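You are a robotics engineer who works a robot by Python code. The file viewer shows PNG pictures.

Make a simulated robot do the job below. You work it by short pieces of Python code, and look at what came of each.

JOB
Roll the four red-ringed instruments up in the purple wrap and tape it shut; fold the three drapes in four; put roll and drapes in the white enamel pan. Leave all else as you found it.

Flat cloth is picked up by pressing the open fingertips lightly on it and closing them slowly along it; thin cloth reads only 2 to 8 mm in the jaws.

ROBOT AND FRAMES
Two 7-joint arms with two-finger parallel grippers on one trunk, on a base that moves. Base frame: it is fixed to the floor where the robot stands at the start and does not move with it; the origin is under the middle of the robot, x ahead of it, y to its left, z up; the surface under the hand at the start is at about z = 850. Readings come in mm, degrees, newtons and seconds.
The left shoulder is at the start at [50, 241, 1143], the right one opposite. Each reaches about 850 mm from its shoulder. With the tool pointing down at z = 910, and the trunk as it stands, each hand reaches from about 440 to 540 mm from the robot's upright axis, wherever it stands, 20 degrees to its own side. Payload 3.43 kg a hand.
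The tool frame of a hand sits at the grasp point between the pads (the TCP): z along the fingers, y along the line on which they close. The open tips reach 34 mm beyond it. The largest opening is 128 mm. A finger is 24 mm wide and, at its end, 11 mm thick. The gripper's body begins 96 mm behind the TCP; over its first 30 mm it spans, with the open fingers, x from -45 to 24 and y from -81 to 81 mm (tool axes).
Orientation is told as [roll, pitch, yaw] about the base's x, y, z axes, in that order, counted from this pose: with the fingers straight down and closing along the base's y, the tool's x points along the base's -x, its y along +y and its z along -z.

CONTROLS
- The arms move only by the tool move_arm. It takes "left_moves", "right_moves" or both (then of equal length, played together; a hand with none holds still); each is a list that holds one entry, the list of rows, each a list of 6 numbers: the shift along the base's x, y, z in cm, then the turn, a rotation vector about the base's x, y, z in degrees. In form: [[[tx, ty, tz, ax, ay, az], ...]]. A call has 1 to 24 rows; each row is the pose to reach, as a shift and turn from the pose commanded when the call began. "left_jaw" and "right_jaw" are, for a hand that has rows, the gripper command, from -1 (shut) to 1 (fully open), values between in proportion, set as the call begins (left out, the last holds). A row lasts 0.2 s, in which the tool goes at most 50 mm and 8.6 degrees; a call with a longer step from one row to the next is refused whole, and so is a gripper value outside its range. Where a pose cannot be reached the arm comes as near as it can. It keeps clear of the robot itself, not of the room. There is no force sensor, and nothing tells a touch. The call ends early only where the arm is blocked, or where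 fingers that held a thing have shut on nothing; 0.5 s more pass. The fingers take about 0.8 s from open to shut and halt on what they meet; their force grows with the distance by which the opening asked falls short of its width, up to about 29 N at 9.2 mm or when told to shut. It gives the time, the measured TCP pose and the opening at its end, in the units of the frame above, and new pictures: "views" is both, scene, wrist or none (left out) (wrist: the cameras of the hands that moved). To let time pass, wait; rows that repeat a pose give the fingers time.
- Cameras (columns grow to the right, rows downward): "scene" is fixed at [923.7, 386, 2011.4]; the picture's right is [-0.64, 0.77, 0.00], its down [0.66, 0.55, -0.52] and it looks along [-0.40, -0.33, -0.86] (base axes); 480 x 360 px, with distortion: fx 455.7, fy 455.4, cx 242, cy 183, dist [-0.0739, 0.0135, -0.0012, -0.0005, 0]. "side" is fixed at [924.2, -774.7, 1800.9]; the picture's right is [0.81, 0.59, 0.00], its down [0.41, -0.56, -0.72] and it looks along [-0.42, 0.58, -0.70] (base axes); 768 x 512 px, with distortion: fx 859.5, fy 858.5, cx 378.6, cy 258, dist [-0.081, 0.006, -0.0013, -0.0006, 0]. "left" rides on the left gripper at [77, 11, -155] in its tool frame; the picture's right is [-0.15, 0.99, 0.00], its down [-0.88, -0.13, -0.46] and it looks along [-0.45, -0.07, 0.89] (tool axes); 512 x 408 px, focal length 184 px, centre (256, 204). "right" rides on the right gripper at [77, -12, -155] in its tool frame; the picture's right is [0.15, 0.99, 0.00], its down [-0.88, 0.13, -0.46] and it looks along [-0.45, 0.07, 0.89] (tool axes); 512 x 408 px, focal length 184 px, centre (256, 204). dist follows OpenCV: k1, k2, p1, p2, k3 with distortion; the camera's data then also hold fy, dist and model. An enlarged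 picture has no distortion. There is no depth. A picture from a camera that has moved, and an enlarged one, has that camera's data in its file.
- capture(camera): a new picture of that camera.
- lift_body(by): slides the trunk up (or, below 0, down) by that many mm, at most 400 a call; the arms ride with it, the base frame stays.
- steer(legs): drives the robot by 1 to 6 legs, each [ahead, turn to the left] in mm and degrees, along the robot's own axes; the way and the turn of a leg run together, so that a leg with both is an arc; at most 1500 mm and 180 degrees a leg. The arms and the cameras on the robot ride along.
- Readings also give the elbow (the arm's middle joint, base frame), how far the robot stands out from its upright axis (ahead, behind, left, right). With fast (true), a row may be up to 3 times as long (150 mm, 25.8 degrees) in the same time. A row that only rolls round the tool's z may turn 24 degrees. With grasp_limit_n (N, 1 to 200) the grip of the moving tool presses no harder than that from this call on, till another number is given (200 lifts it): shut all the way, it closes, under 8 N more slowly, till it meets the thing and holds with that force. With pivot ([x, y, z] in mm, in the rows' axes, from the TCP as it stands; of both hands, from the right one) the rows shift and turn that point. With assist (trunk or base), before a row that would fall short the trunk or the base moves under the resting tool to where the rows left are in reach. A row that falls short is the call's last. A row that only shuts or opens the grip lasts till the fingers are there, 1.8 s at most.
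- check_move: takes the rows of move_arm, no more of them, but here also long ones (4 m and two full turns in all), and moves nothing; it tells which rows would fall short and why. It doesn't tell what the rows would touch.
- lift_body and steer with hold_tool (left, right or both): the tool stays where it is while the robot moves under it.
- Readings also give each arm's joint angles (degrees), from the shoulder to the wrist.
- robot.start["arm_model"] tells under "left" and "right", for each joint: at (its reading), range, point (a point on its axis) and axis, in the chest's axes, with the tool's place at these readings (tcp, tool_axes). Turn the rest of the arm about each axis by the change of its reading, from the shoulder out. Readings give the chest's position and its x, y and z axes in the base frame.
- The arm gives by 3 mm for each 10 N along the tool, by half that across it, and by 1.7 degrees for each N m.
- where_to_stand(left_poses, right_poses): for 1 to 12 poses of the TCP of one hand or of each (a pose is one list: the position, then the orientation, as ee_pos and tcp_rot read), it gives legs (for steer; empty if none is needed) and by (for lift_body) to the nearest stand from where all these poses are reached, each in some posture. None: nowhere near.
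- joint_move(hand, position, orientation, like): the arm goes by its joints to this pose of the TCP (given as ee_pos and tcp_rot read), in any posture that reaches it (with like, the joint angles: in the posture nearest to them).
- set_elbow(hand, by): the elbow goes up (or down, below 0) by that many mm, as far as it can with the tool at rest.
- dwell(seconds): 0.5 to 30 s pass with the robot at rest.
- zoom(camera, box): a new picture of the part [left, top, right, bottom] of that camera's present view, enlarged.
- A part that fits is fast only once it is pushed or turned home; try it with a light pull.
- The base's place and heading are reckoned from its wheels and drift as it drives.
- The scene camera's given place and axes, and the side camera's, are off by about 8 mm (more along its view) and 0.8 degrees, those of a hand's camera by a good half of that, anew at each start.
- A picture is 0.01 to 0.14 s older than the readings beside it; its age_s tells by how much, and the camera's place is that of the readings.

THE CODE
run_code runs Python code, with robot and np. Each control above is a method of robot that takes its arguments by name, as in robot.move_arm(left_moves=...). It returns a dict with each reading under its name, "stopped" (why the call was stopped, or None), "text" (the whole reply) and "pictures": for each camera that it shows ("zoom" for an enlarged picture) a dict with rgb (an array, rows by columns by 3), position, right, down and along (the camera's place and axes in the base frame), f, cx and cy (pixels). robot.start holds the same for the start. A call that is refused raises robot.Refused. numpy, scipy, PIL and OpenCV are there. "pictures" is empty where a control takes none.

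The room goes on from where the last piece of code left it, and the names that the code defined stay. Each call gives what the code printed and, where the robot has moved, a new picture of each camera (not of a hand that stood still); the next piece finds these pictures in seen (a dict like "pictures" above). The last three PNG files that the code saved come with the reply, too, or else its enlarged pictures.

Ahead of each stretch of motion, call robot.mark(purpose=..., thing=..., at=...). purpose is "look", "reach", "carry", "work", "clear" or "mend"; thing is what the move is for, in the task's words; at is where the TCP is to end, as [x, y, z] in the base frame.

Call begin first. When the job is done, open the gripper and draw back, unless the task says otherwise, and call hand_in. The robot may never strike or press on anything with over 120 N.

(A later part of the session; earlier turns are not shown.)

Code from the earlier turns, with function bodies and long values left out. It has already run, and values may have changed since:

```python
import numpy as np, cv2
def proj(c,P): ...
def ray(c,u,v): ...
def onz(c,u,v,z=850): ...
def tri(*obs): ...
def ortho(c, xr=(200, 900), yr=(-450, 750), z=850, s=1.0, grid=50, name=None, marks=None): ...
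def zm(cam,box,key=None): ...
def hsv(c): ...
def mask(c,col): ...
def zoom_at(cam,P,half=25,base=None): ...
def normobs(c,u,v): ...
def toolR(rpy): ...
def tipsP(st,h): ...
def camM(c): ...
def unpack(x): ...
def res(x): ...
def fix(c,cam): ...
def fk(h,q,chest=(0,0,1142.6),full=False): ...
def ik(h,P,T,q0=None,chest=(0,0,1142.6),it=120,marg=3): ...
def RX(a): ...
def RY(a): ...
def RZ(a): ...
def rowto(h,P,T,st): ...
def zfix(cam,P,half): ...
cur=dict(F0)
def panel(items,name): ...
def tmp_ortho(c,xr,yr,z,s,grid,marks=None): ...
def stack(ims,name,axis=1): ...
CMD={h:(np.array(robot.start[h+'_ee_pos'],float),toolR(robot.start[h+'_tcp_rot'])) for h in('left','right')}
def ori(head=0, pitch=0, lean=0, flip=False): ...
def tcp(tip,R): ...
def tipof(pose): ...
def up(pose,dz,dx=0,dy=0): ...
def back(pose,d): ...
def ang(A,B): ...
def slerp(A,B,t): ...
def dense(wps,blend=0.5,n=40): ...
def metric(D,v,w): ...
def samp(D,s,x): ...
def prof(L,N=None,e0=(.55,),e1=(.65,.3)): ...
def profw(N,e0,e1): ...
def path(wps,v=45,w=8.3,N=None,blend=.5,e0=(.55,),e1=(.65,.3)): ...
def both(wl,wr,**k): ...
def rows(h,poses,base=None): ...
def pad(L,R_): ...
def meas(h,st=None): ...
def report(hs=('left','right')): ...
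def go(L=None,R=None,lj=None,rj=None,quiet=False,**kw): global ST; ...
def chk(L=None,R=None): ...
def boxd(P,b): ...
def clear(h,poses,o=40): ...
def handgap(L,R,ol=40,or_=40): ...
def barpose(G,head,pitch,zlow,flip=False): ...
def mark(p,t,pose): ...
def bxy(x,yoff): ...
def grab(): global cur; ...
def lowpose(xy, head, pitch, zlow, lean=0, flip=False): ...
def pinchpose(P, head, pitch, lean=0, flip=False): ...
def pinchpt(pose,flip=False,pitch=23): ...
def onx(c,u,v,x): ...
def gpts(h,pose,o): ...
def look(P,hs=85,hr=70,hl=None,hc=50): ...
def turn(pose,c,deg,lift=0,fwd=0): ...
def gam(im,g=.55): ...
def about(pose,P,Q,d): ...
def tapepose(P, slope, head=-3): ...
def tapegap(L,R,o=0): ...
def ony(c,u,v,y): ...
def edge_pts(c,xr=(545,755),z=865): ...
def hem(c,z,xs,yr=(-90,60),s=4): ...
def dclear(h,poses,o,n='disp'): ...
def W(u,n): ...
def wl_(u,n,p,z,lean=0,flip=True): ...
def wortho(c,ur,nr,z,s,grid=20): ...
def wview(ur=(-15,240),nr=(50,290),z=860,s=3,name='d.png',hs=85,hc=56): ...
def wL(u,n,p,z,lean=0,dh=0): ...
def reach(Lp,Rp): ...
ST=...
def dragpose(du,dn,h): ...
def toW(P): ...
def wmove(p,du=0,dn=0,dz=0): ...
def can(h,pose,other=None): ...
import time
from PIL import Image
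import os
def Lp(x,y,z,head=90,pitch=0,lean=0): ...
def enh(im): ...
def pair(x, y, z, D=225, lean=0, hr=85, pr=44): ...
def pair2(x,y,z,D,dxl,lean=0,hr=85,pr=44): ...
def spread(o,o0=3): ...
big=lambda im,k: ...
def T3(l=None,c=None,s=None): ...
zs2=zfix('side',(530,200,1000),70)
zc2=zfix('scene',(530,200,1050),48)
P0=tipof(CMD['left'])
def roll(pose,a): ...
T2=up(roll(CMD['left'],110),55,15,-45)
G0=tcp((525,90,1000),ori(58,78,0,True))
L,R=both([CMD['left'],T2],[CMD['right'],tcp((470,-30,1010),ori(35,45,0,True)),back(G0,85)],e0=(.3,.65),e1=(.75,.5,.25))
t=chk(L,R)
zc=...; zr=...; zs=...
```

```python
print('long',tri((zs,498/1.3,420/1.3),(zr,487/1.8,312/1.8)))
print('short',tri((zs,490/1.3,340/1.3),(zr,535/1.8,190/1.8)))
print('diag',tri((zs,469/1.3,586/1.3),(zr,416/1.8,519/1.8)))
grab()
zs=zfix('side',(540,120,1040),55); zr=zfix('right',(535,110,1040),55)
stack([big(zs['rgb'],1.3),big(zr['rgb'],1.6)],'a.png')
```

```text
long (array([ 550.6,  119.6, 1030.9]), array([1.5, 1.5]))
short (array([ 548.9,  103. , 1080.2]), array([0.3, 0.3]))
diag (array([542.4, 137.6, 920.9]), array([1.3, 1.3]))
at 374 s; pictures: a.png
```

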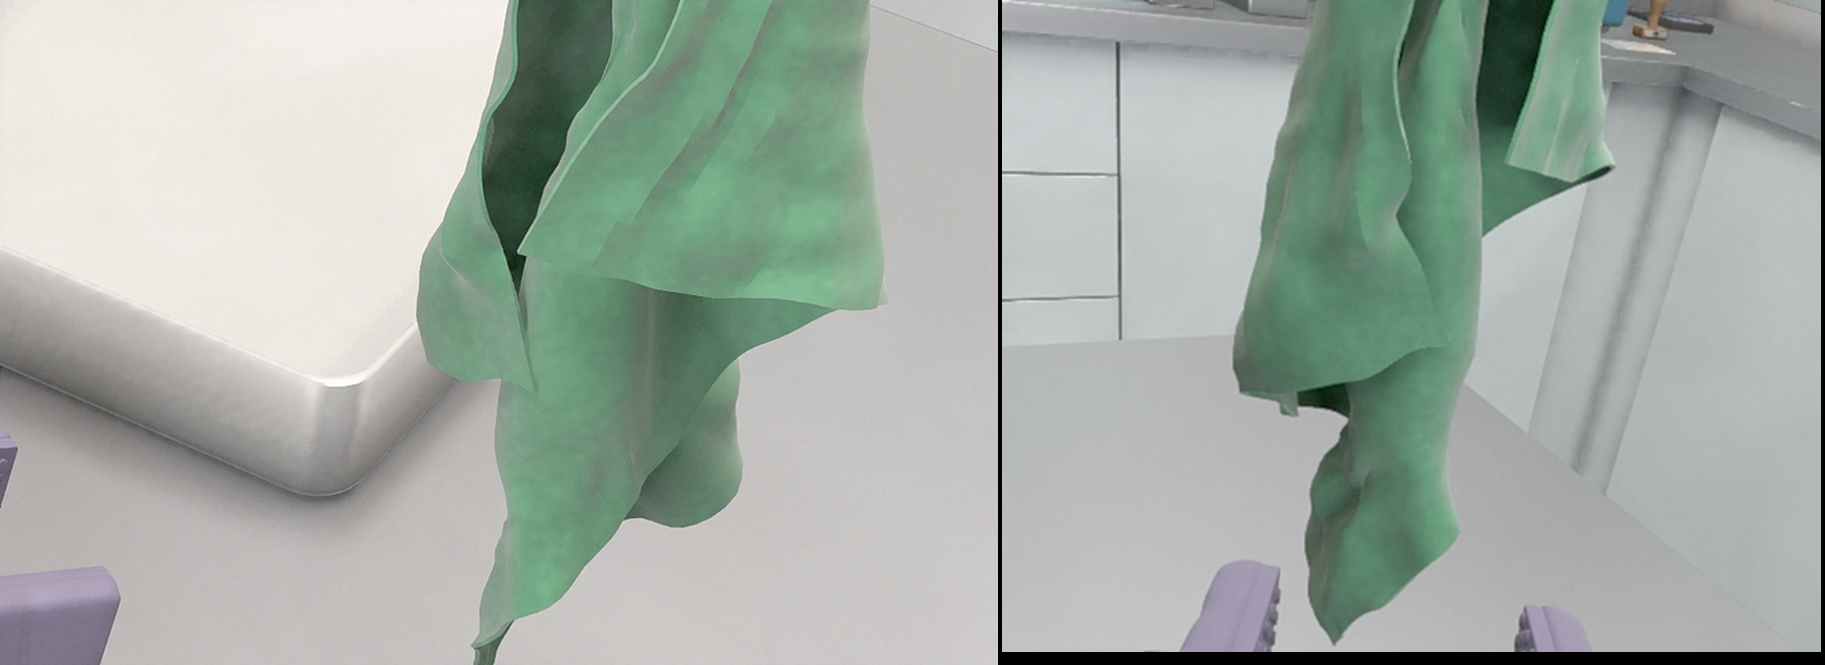

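```python
ims=[];ims2=[];ZZ=[]
for i in range(4):
    robot.dwell(seconds=0.5)
    a=zfix('side',(545,115,1050),50); b=zfix('right',(545,110,1055),50); ZZ.append((a,b))
    ims.append(big(a['rgb'],0.65)); ims2.append(big(b['rgb'],0.97))
stack(ims,'a.png'); stack(ims2,'b.png')
```

```text
at 376 s; pictures: scene, side, b.png
```

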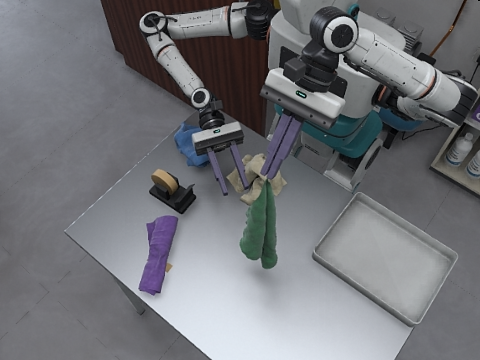

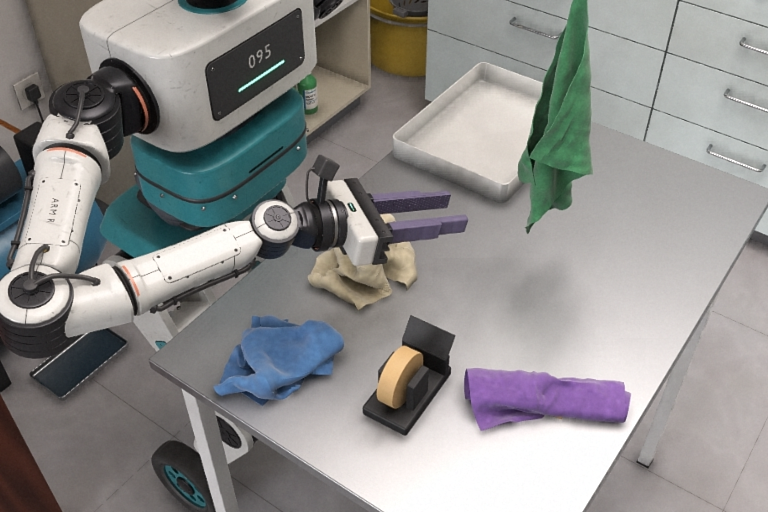

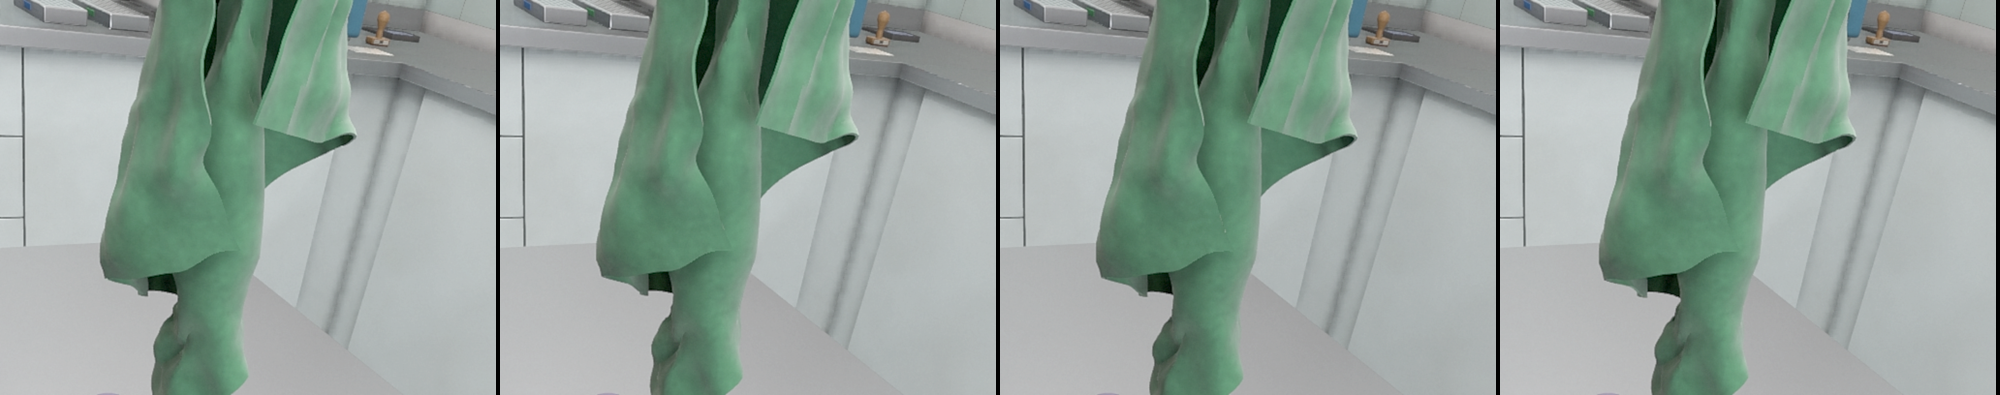

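```python
grab()
zs=zfix('side',(555,115,1085),40); zr=zfix('right',(555,115,1085),40); zc=zfix('scene',(555,115,1085),30)
stack([big(zs['rgb'],1.3),big(zr['rgb'],1.6)],'a.png'); Image.fromarray(big(zc['rgb'],1.6)).save('b.png')
```

```text
at 376 s; pictures: a.png, b.png
```

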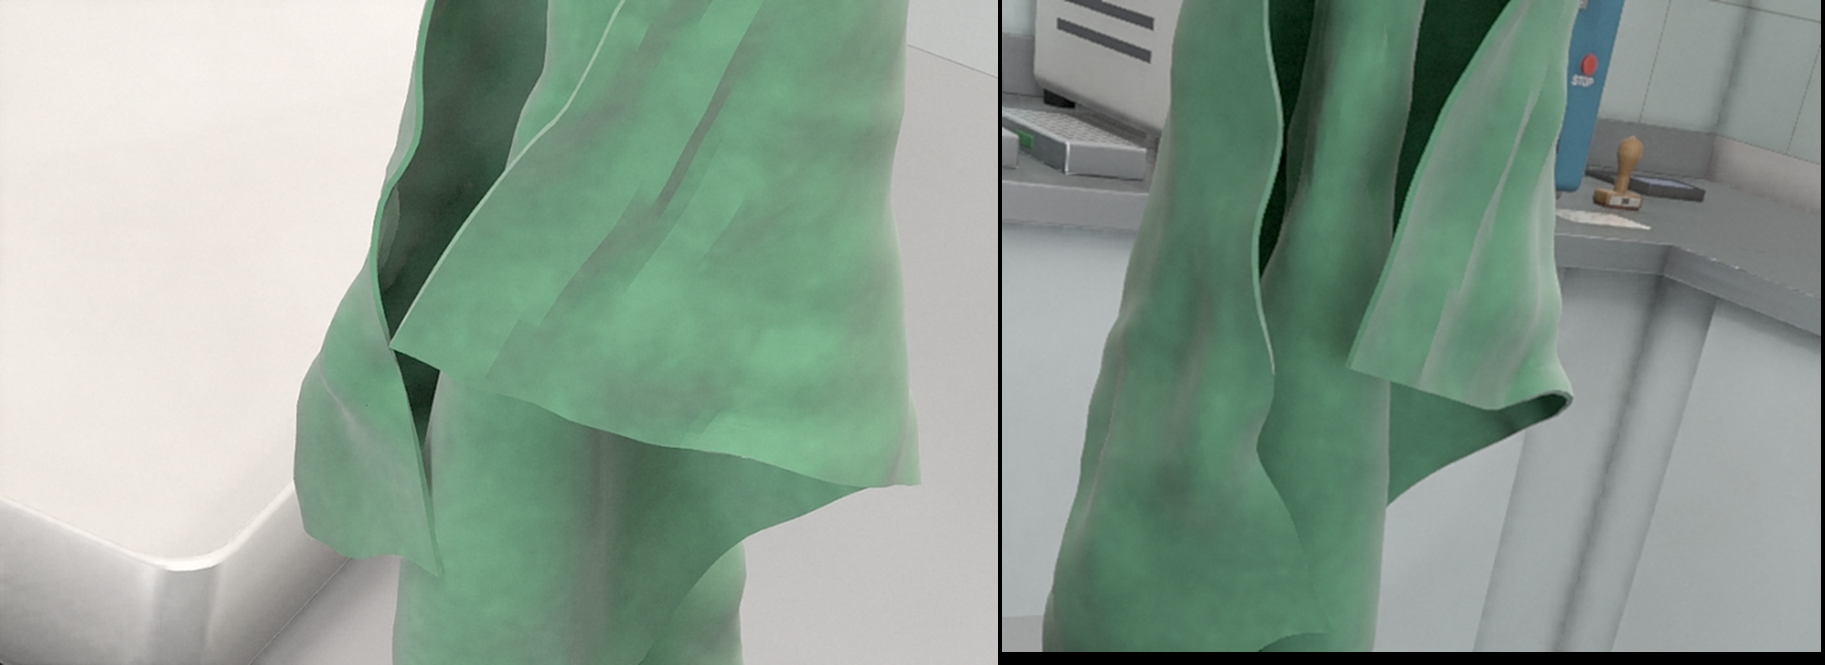

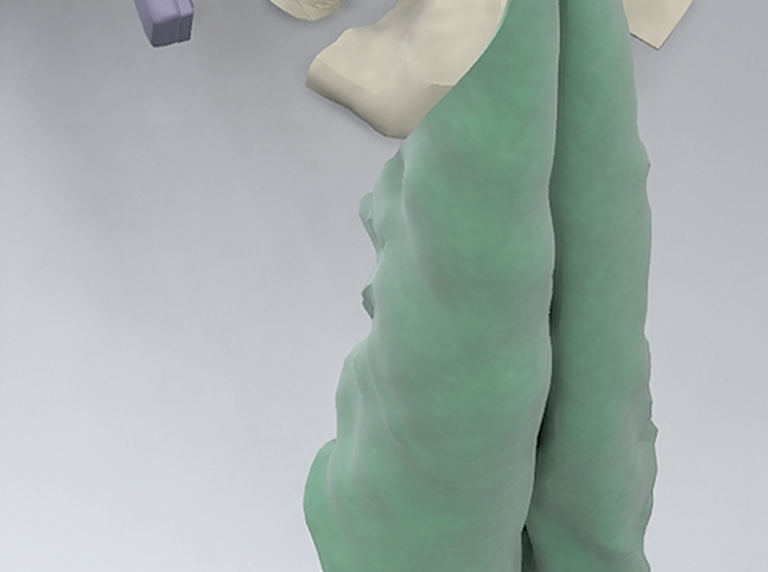

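```python
def SR(s,r): return tri((zs,s[0]/1.3,s[1]/1.3),(zr,(r[0]-1002)/1.6,r[1]/1.6))
Sc=SR((390,346),(1347,366))[0]; print('S',SR((390,346),(1347,366)))
print('along bottom',SR((487,378),(1420,385)),SR((690,447),(1500,408)))
print('fold',SR((920,483),(1572,400)))
print('edge up',SR((505,165),(1402,215)),SR((560,115),(1450,95)))
for s in [(388,200),(373,262),(390,346)]:
    best=min(((SR(s,r)[1][0],r) for r in [(1275,100),(1278,150),(1262,220),(1255,270),(1262,320),(1272,370),(1258,440)]))
    print('L edge',s,best,SR(s,best[1])[0])
```

```text
S (array([ 537.6,  108.6, 1080.3]), array([0.6, 0.6]))
along bottom (array([ 554.6,  111.5, 1078. ]), array([0.5, 0.5])) (array([ 586. ,  125.8, 1069.9]), array([0.5, 0.5]))
fold (array([ 619.9,  143.6, 1066.9]), array([0.8, 0.8]))
edge up (array([ 548.6,  122.6, 1105.8]), array([5.7, 5.7])) (array([ 555.9,  123.4, 1121.1]), array([3.6, 3.6]))
L edge (388, 200) (np.float64(1.0), (1262, 220)) [ 526.9  123.1 1097.5]
L edge (373, 262) (np.float64(0.2), (1262, 320)) [ 527.1  120.9 1084.6]
L edge (390, 346) (np.float64(1.0), (1258, 440)) [ 531.   124.3 1065.5]
at 376 s; pictures: none, as the robot has not moved
```

```python
hd=38; d=np.array([np.cos(np.radians(hd)),np.sin(np.radians(hd)),0]); n=np.array([-d[1],d[0],0])
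G=tcp(Sc+20*d-10*n+[0,0,9],ori(hd,86,0,True))
R=path([CMD['right'],back(G,55),back(G,32)],v=30)
t=chk(None,R+[G]); handgap([CMD['left']],R+[G],3,30)
if 'every row' in t:
    mark('mend','green drape',G)
    go(None,R,rj=30)
    grab()
    zs=zfix('side',(545,110,1085),40); zr=zfix('right',(545,110,1085),45)
    stack([big(zs['rgb'],1.3),big(zr['rgb'],1.6)],'a.png')
```

```text
chk 7 right hand would fall short: row 4, 5, 6, 7 (row 4: joint 5 at its end (1 is at the shoulder); short by 15.0 mm and 3.0 degrees; another posture of the arm reaches the last pose; with assist the robot looks for a place from which the rows are in reach)
handgap (np.float64(206.6), 6, 'fing', 'cam')
at 376 s; pictures: scene, side
```

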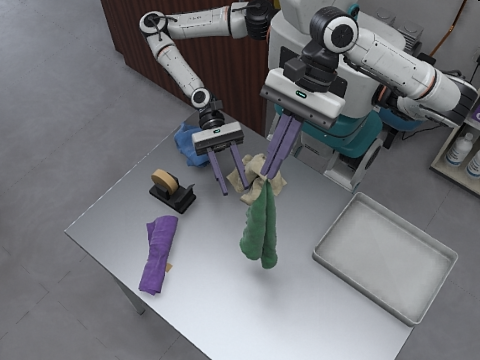

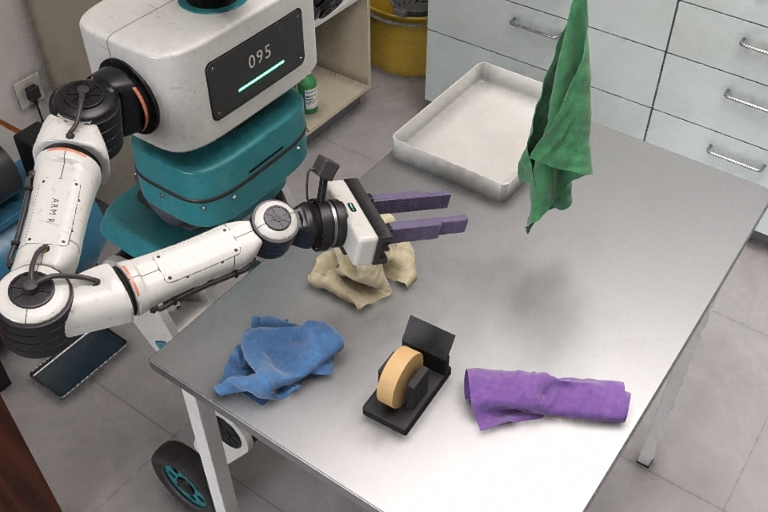

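```python
def grasp_at(Sc,hd,p,depth=20,lat=-10,dz=9):
    d=np.array([np.cos(np.radians(hd)),np.sin(np.radians(hd)),0]); n=np.array([-d[1],d[0],0])
    return tcp(Sc+depth*d+lat*n+[0,0,dz],ori(hd,p,0,True))
for hd in (30,38,46):
    for p in (84,78,72,65):
        G=grasp_at(Sc,hd,p); R=path([CMD['right'],back(G,55),G],v=30)
        print(hd,p,robot.check_move(right_moves=[rows('right',R)])['text'][:90])
```

```text
30 84 right hand would fall short: row 3, 4, 5, 6, 7 (row 3: joint 5 at its end (1 is at the sho
30 78 right hand would fall short: row 4, 5, 6, 7 (row 4: joint 5 at its end (1 is at the should
30 72 every row is in reach
30 65 every row is in reach
38 84 right hand would fall short: row 4, 5, 6, 7 (row 4: joint 5 at its end (1 is at the should
38 78 every row is in reach
38 72 every row is in reach
38 65 every row is in reach
46 84 every row is in reach
46 78 every row is in reach
46 72 every row is in reach
46 65 every row is in reach
at 376 s; pictures: scene, side
```

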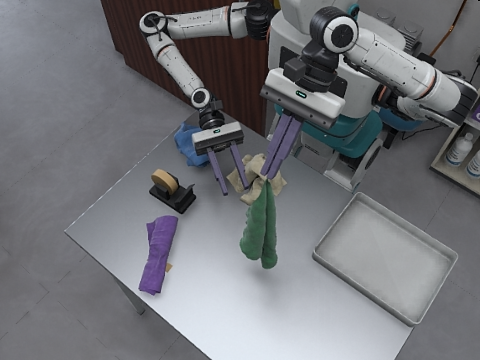

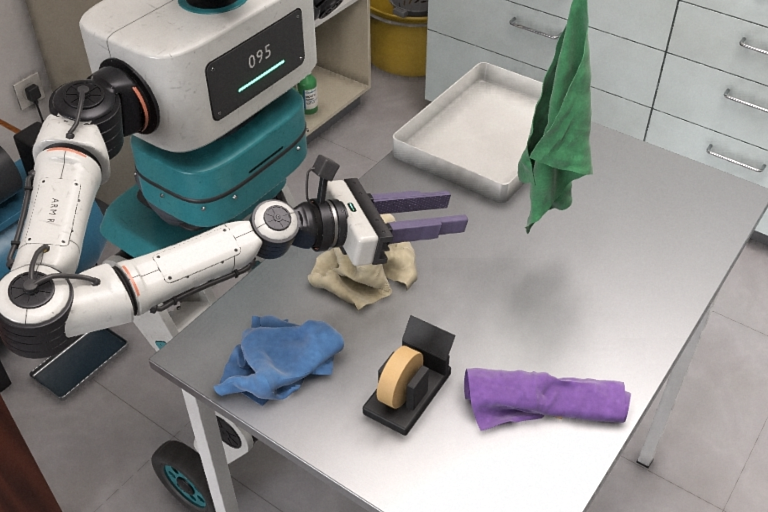

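```python
G=grasp_at(Sc,43,81,depth=21,lat=-10,dz=7)
R=path([CMD['right'],back(G,60),G],v=26,e1=(.7,.45,.25))
t=chk(None,R)
if 'every row' in t:
    mark('mend','green drape',G)
    go(None,R,rj=32)
    grab()
    zs=zfix('side',(545,110,1085),40); zr=zfix('right',(545,110,1085),45)
    stack([big(zs['rgb'],1.3),big(zr['rgb'],1.6)],'a.png')
```

```text
chk 9 every row is in reach
t 378.4 rows 9 chest z 1143.0
  right tip [ 560.4  115.7 1087.7] err [0.6 0.2 0.5] 0.3 open 32.2 q [65, 23, -66, 115, -164, 51, 52]
at 379 s; pictures: scene, right, side, a.png
```

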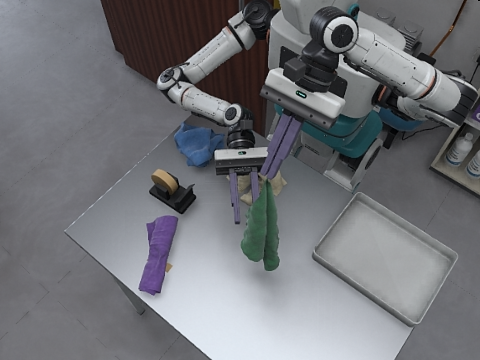

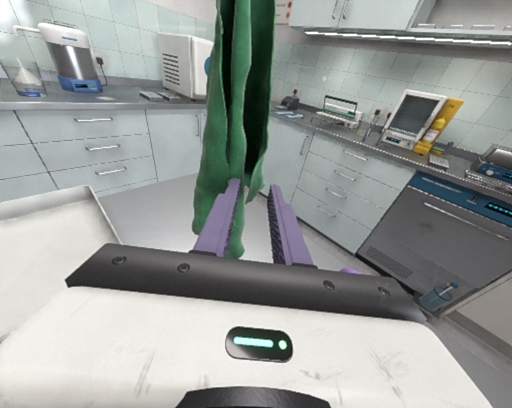

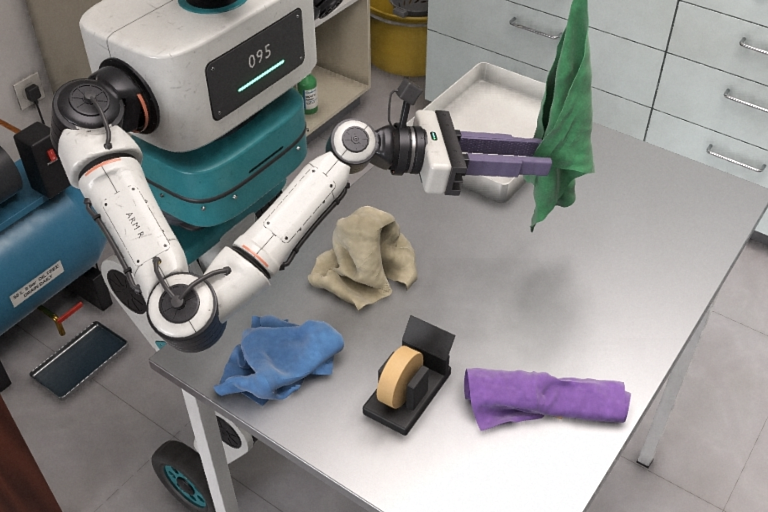

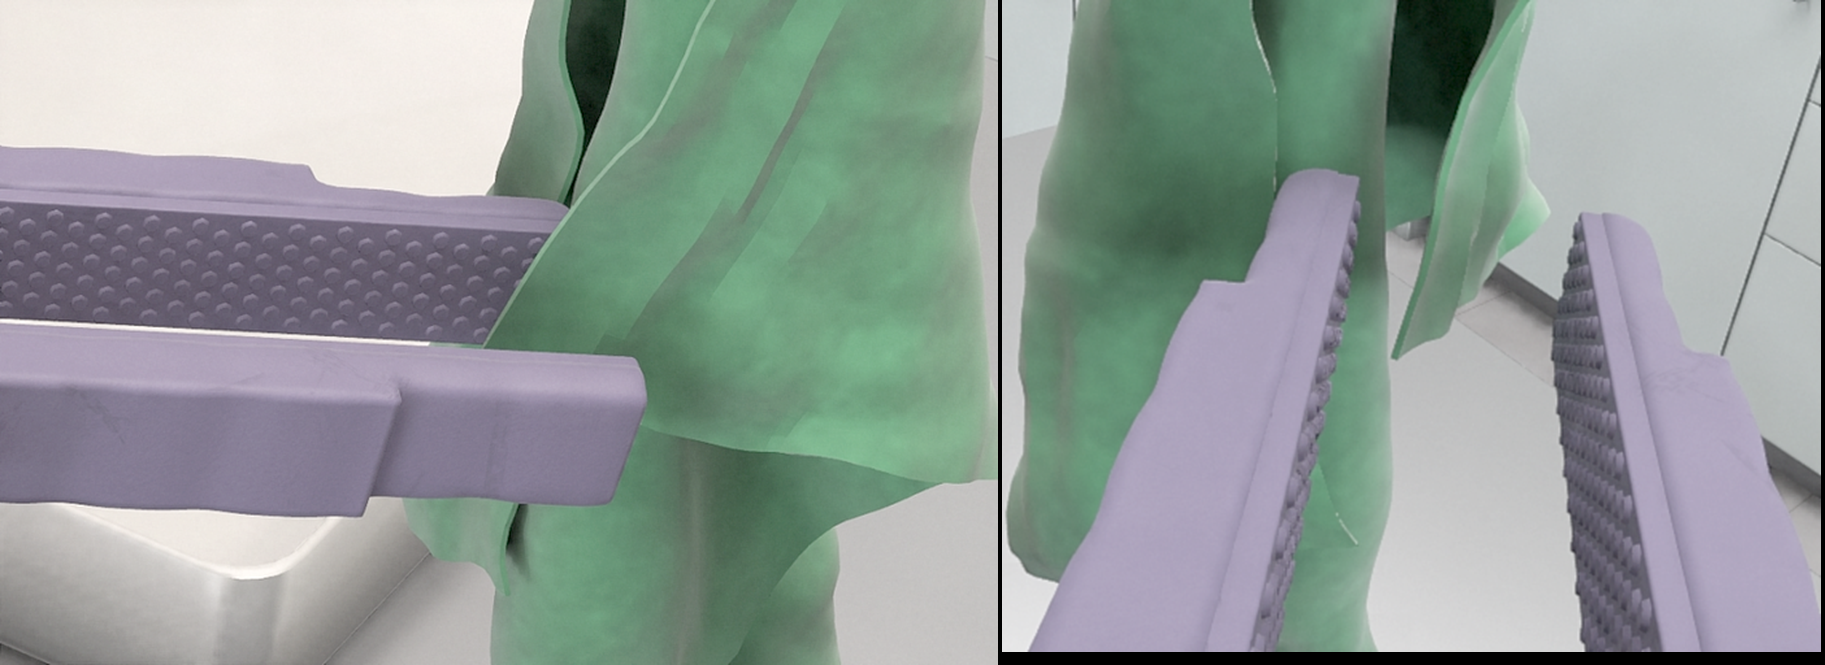

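```python
G2=up(back(G,-4),-2)
go(None,[G2,G2,G2,G2],rj=0,grasp_limit_n=16)
grab()
zs=zfix('side',(545,110,1085),40); zr=zfix('right',(545,110,1085),45)
stack([big(zs['rgb'],1.3),big(zr['rgb'],1.6)],'a.png')
P=tipof(CMD['left'])
zl=zfix('left',P+[0,0,-10],35); zc=zfix('scene',P+[0,0,-15],22)
stack([big(zl['rgb'],1.3),big(zc['rgb'],1.5)],'b.png')
```

```text
t 380.7 rows 4 chest z 1142.5
  right tip [ 563.   117.4 1085. ] err [ 0.3 -0.8  0.4] 0.3 open 7.8 q [63, 22, -64, 114, -164, 51, 50]
at 382 s; pictures: scene, right, side, a.png, b.png
```

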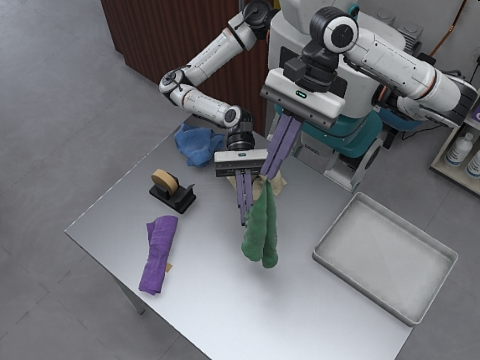

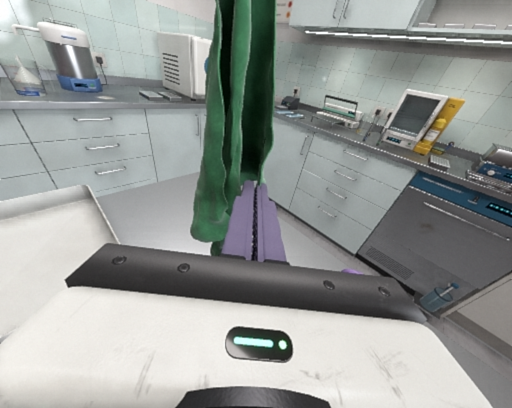

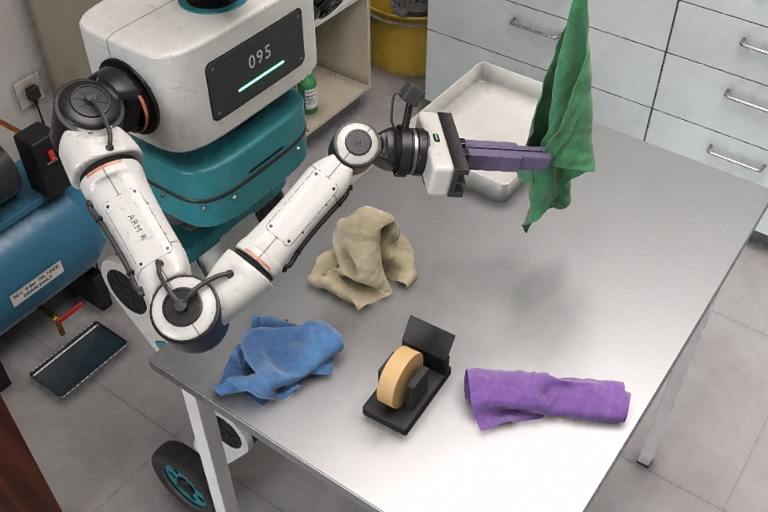

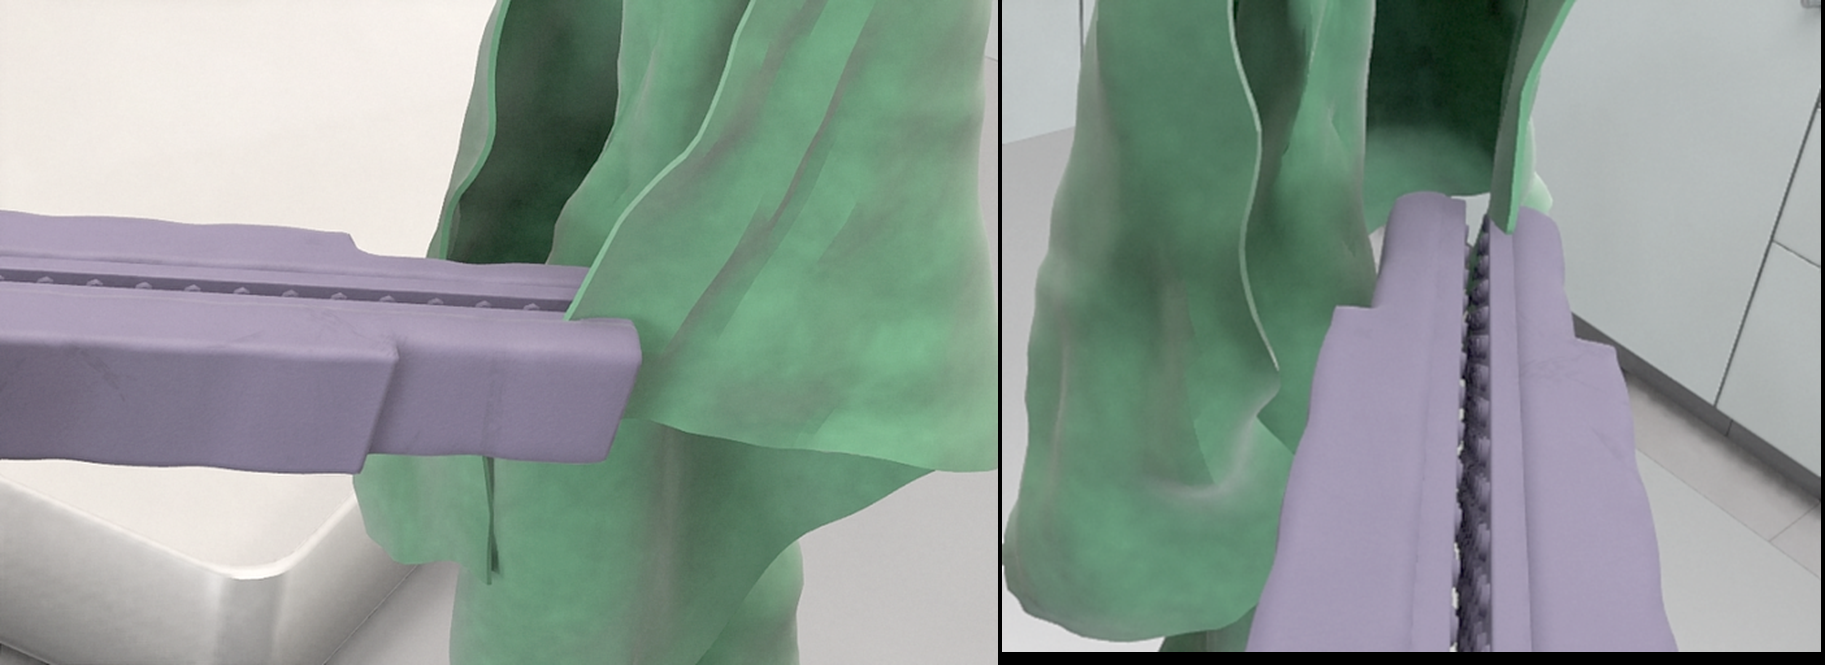

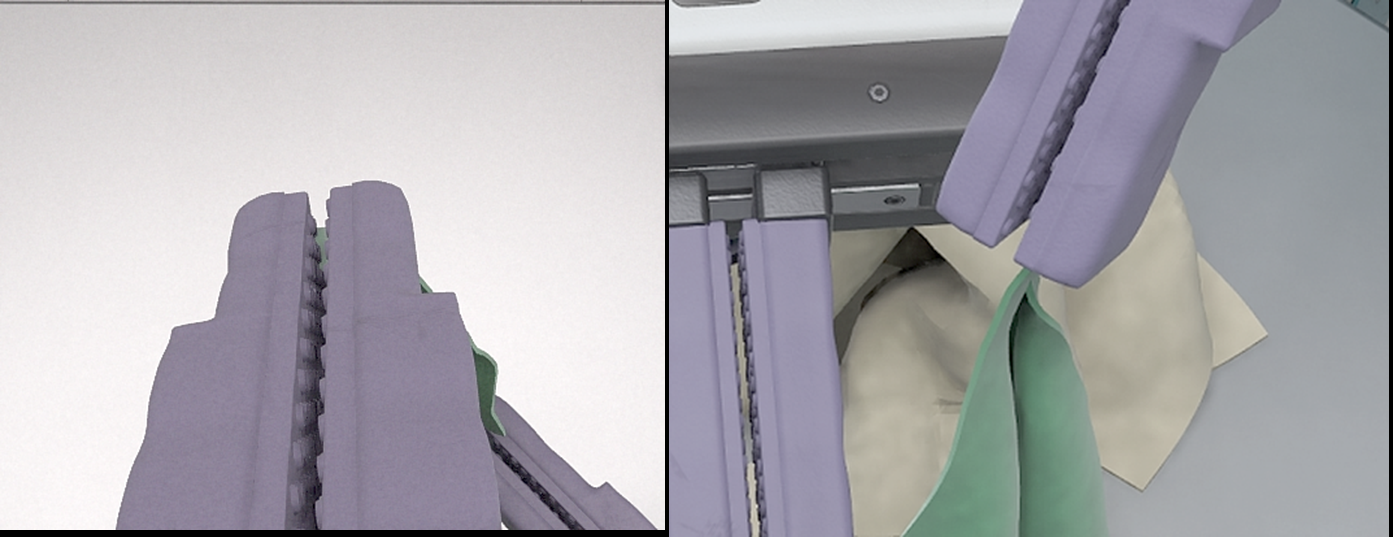

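```python
def LF(x,y,z,head=0,pitch=30,lean=0): return tcp((x,y,z),ori(head,pitch,lean,True))
def RF(x,y,z,head=75,pitch=35,lean=15): return tcp((x,y,z),ori(head,pitch,lean,True))
wl=[CMD['left'],LF(535,355,1310,0,38),LF(490,472,1192,0,32)]
wr=[CMD['right'],RF(535,165,1180,62,58,5),RF(490,238,1192,78,38,10)]
L,R=both(wl,wr,v=32,w=7,e0=(.25,.6),e1=(.75,.5,.25))
print([round(np.linalg.norm(tipof(a)-tipof(b))) for a,b in zip(L,R)]); print([round(max(tipof(a)[2]-412,tipof(b)[2]-320)) for a,b in zip(L,R)])
chk(L,R); handgap(L,R,3,3)
print(can('right',RF(665,238,1010,72,42,22),LF(665,472,1010,0,35)), can('right',RF(495,238,860,78,36,20),LF(495,472,860,0,30)))
for p in (20,30,40):
    print(p,[can('left',LF(560,y,z,0,p,l))[:25] for y,z,l in [(255,855,0),(350,930,25),(425,880,50),(470,900,50)]])
```

```text
[240, 233, 224, 218, 216, 216, 217, 219, 221, 222, 223, 225, 229, 232, 234]
[912, 911, 909, 907, 905, 901, 894, 883, 869, 864, 866, 869, 870, 871, 872]
chk 15 every row is in reach
handgap (np.float64(160.3), 5, 'body', 'cam')
ok ok
20 ['ok', 'ok', 'ok', 'ok']
30 ['ok', 'ok', 'ok', 'ok']
40 ['ok', 'ok', 'ok', 'ok']
at 382 s; pictures: scene, side
```

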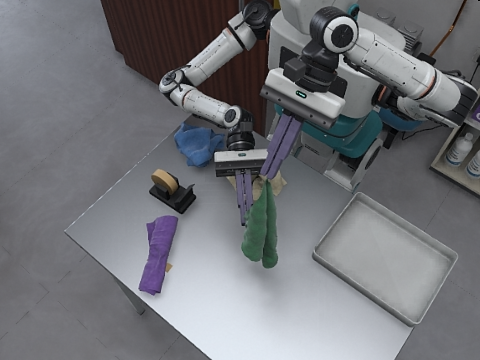

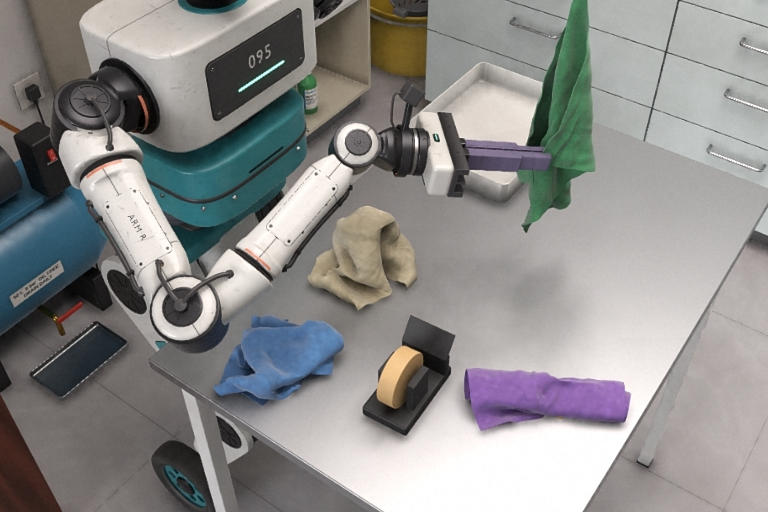

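```python
mark('mend','green drape',R[-1])
go(L,R)
robot.dwell(seconds=1.0)
grab()
zs=zfix('side',(490,350,1020),135); zc=zfix('scene',(490,350,1060),80)
stack([big(zs['rgb'],1.2),big(zc['rgb'],1.7)],'a.png')
zl=zfix('left',tipof(CMD['left'])+[0,0,-15],60); zr=zfix('right',tipof(CMD['right'])+[0,0,-15],60)
stack([big(zl['rgb'],1.3),big(zr['rgb'],1.3)],'b.png'); print(meas('right')[0], ST['right_opening'])
```

```text
t 385.6 rows 15 chest z 1143.5
  left tip [ 490.1  471.9 1191.7] err [ 0.   0.  -0.3] 0.2 open 1.9 q [138, 73, -96, 88, -86, 99, 15]
  right tip [ 489.7  237.5 1192.2] err [-0.3 -0.5  0.2] 0.2 open 1.9 q [109, -11, -62, 57, -91, 81, -8]
[ 480.8  218.  1218.6] 1.9
at 388 s; pictures: scene, right, left, side, a.png, b.png
```

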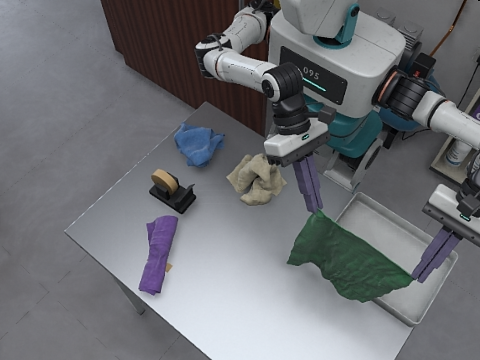

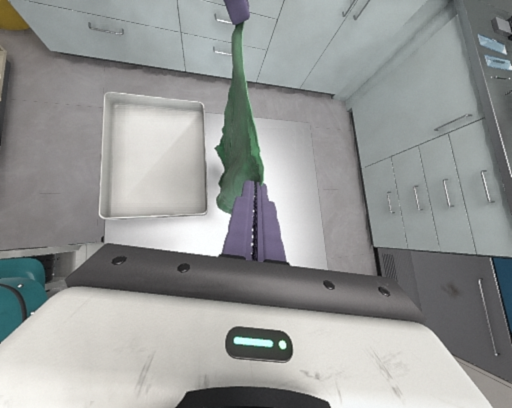

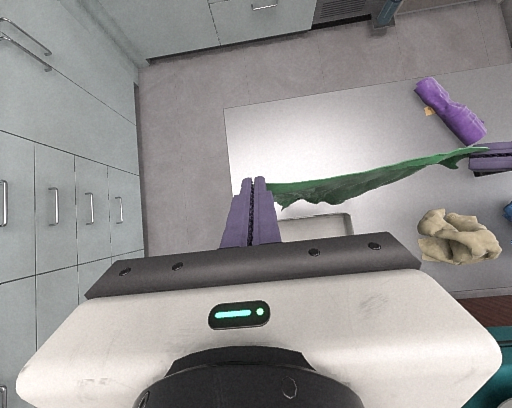

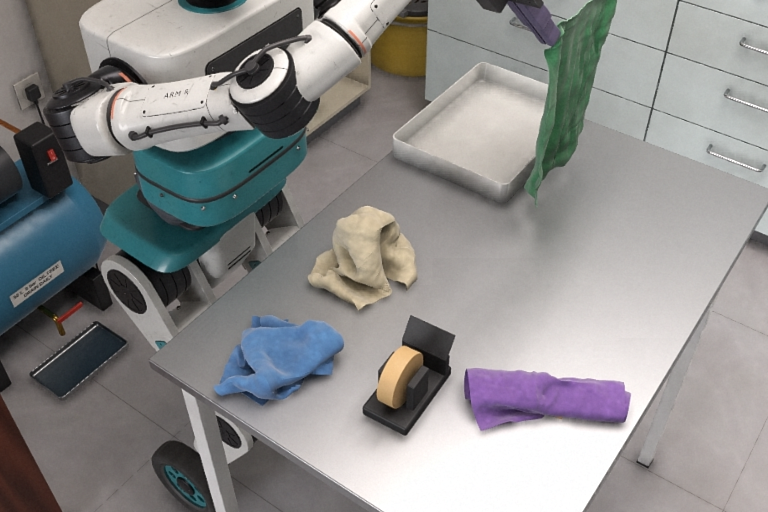

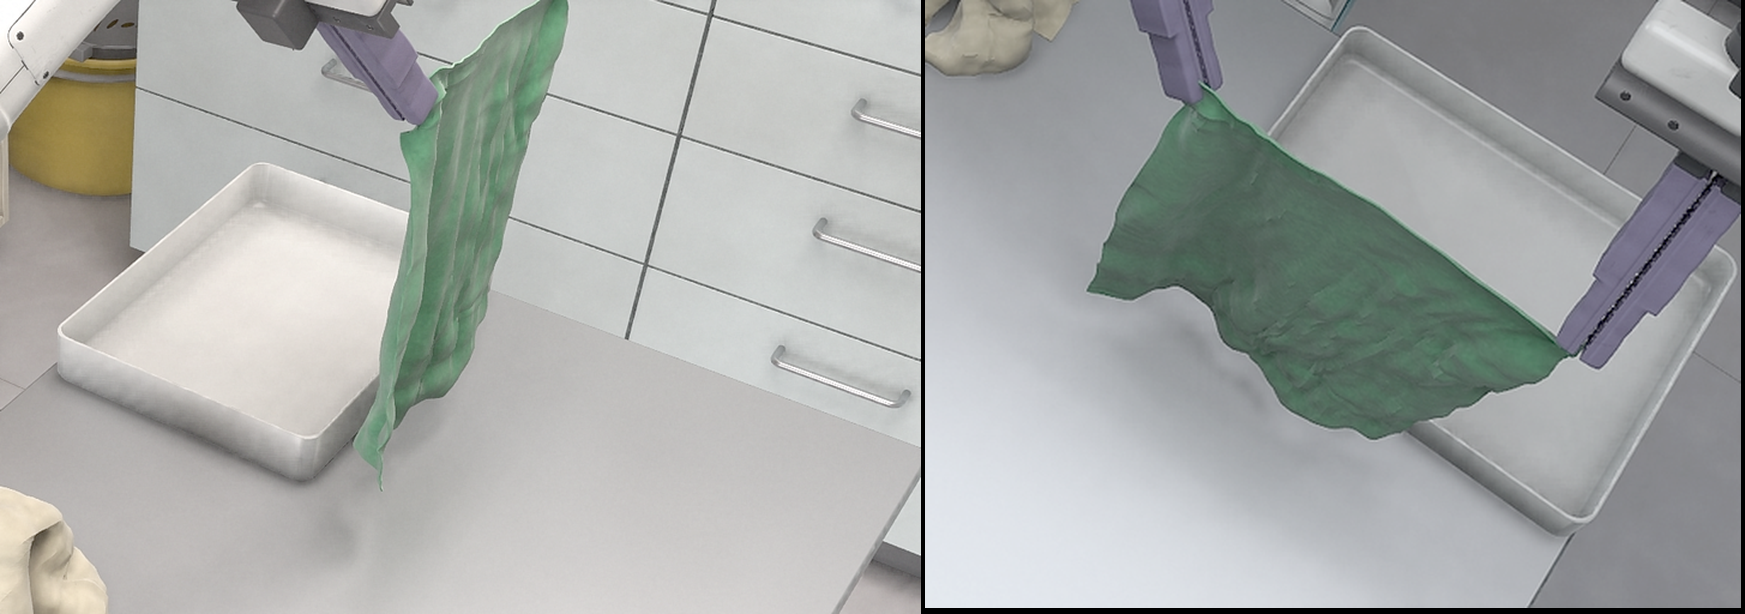

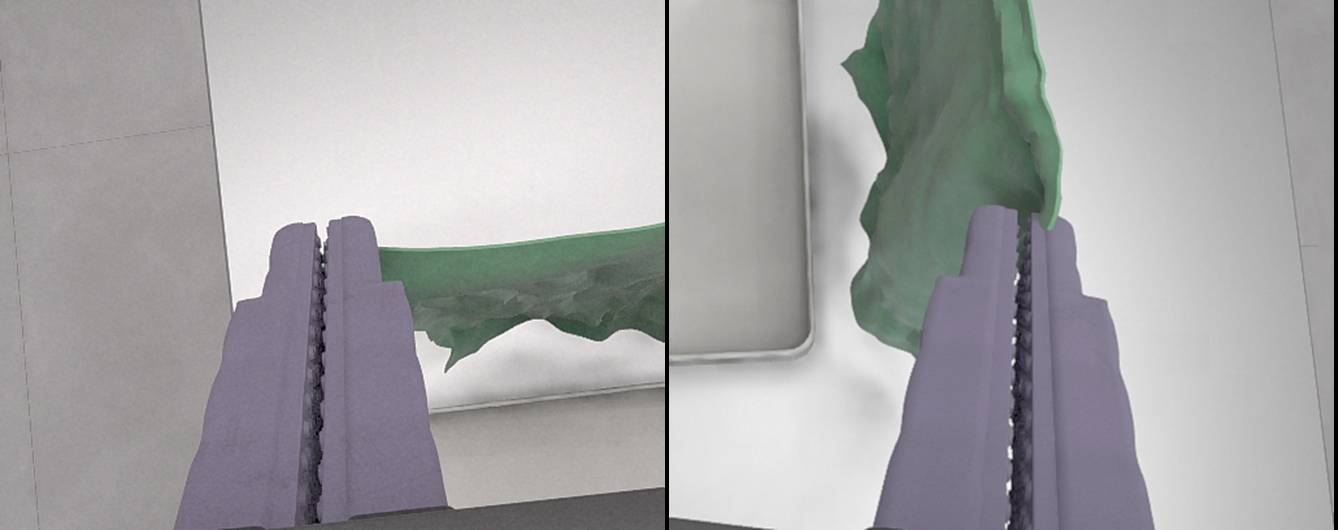

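```python
print('BR',tri((zs,382/1.2,490/1.2),(zc,(1088-925)/1.7,291/1.7)))
print('BL?',tri((zl,445/1.3,372/1.3),(zr,(841-669)/1.3,65/1.3)))
robot.dwell(seconds=1.0); grab()
zs=zfix('side',(490,350,930),75); zc=zfix('scene',(490,350,960),62); zl=zfix('left',(490,350,900),55); zr=zfix('right',(490,360,920),55)
stack([big(zs['rgb'],1.2),big(zc['rgb'],1.7)],'a.png'); stack([big(zl['rgb'],1.6),big(zr['rgb'],1.6)],'b.png')
```

```text
BR (array([518.1, 212.4, 906.7]), array([0.1, 0.1]))
BL? (array([468.8, 427.7, 895.6]), array([1.6, 1.6]))
at 389 s; pictures: scene, side, a.png, b.png
```

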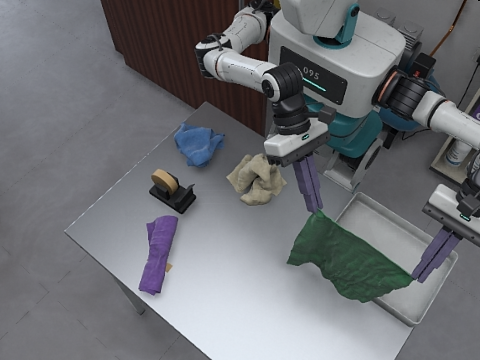

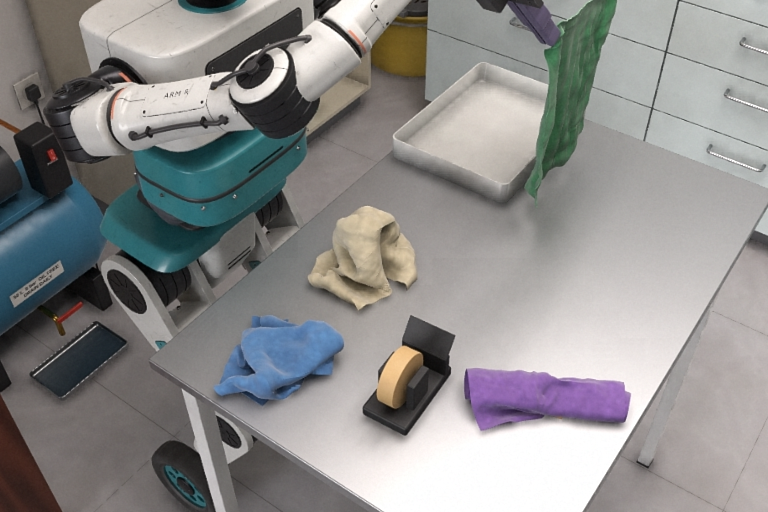

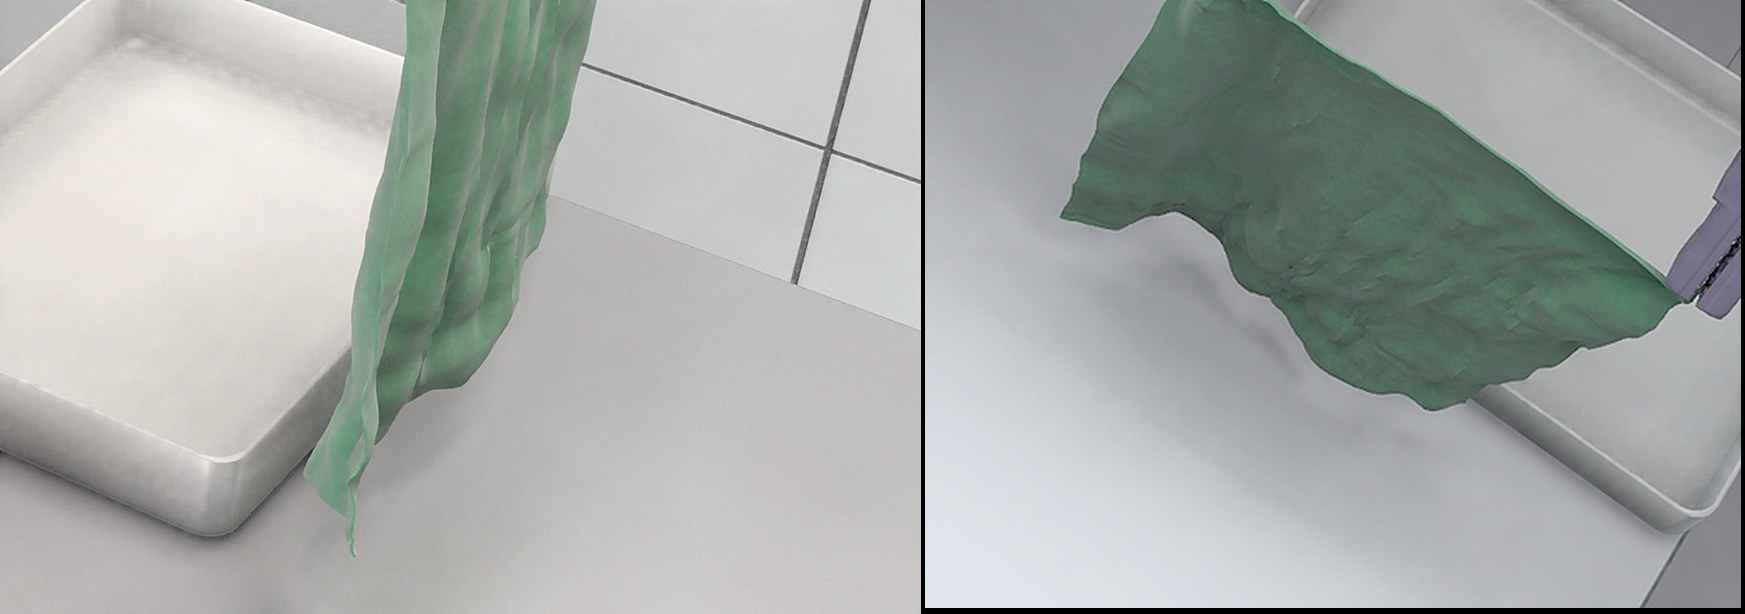

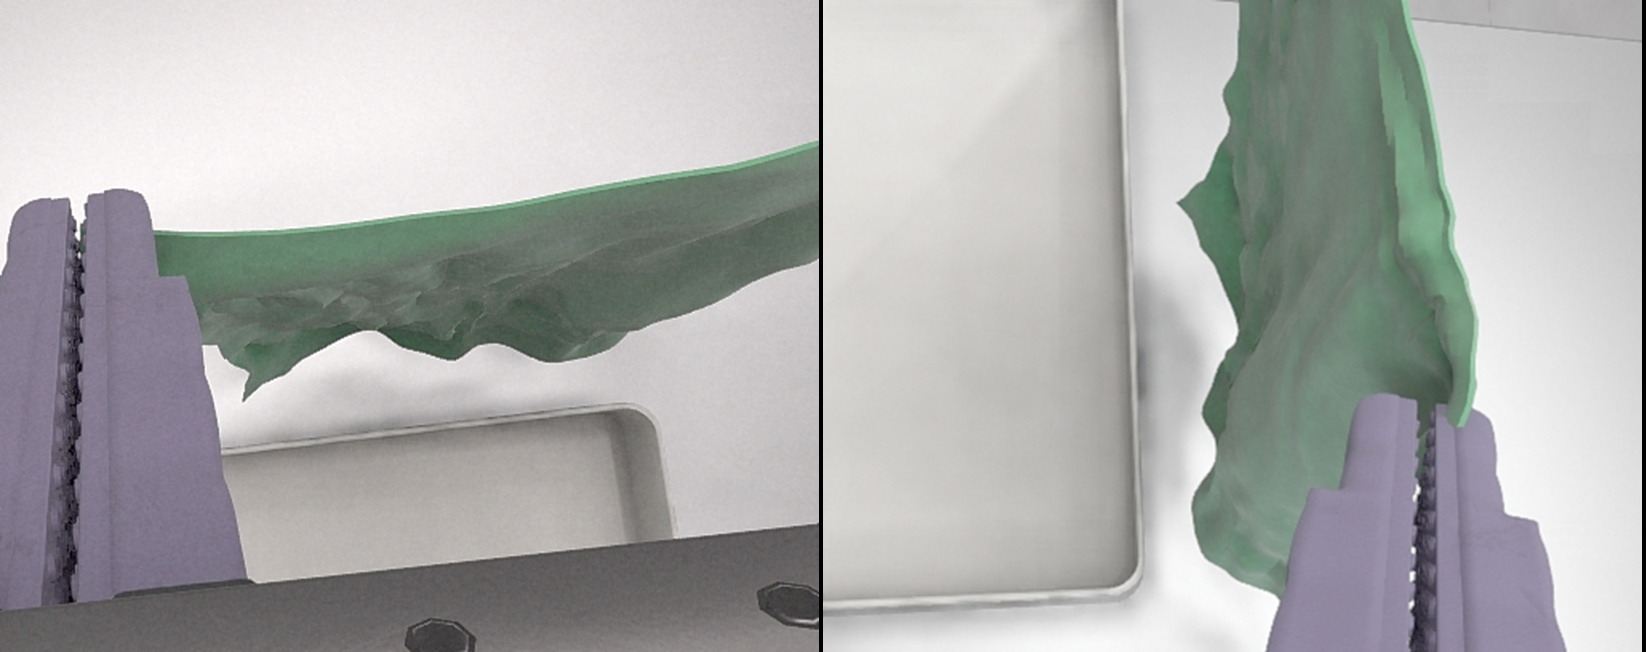

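```python
def PP(x,y,z,D=240,hr=78,pr=38,lr=10,pl=32,dxl=0,dzl=0): return LF(x+dxl,y+D,z+dzl,0,pl),RF(x,y,z,hr,pr,lr)
w=[PP(482,232,1152,238),PP(555,224,1122,241,76,40,15,34),PP(690,215,1003,242,68,46,26,40)]
L,R=both([CMD['left']]+[p[0] for p in w],[CMD['right']]+[p[1] for p in w],v=27,e0=(.4,.7),e1=(.7,.4))
t=chk(L,R)
if 'every row' in t:
    mark('work','green drape',R[-1])
    go(L,R)
    grab()
    ims=[tmp_ortho(cur[k],(450,730),(170,510),852,1.9,20) for k in ('side','scene','right')]
    os.remove('/tmp/_t.png'); stack(ims,'c.png')
    zs=zfix('side',(600,330,900),90); zc=zfix('scene',(570,330,880),70)
    stack([big(zs['rgb'],1.2),big(zc['rgb'],1.7)],'b.png')
```

```text
chk 13 every row is in reach
t 392.4 rows 13 chest z 1142.8
  left tip [ 690.1  455.3 1002.8] err [ 0.2 -1.6 -0.1] 0.2 open 1.9 q [110, 59, -108, 71, -89, 53, 14]
  right tip [ 689.3  215.6 1002.8] err [-0.7  0.5 -0.3] 0.4 open 1.9 q [88, -10, -77, 45, -111, 47, -22]
at 393 s; pictures: scene, right, left, side, c.png, b.png
```

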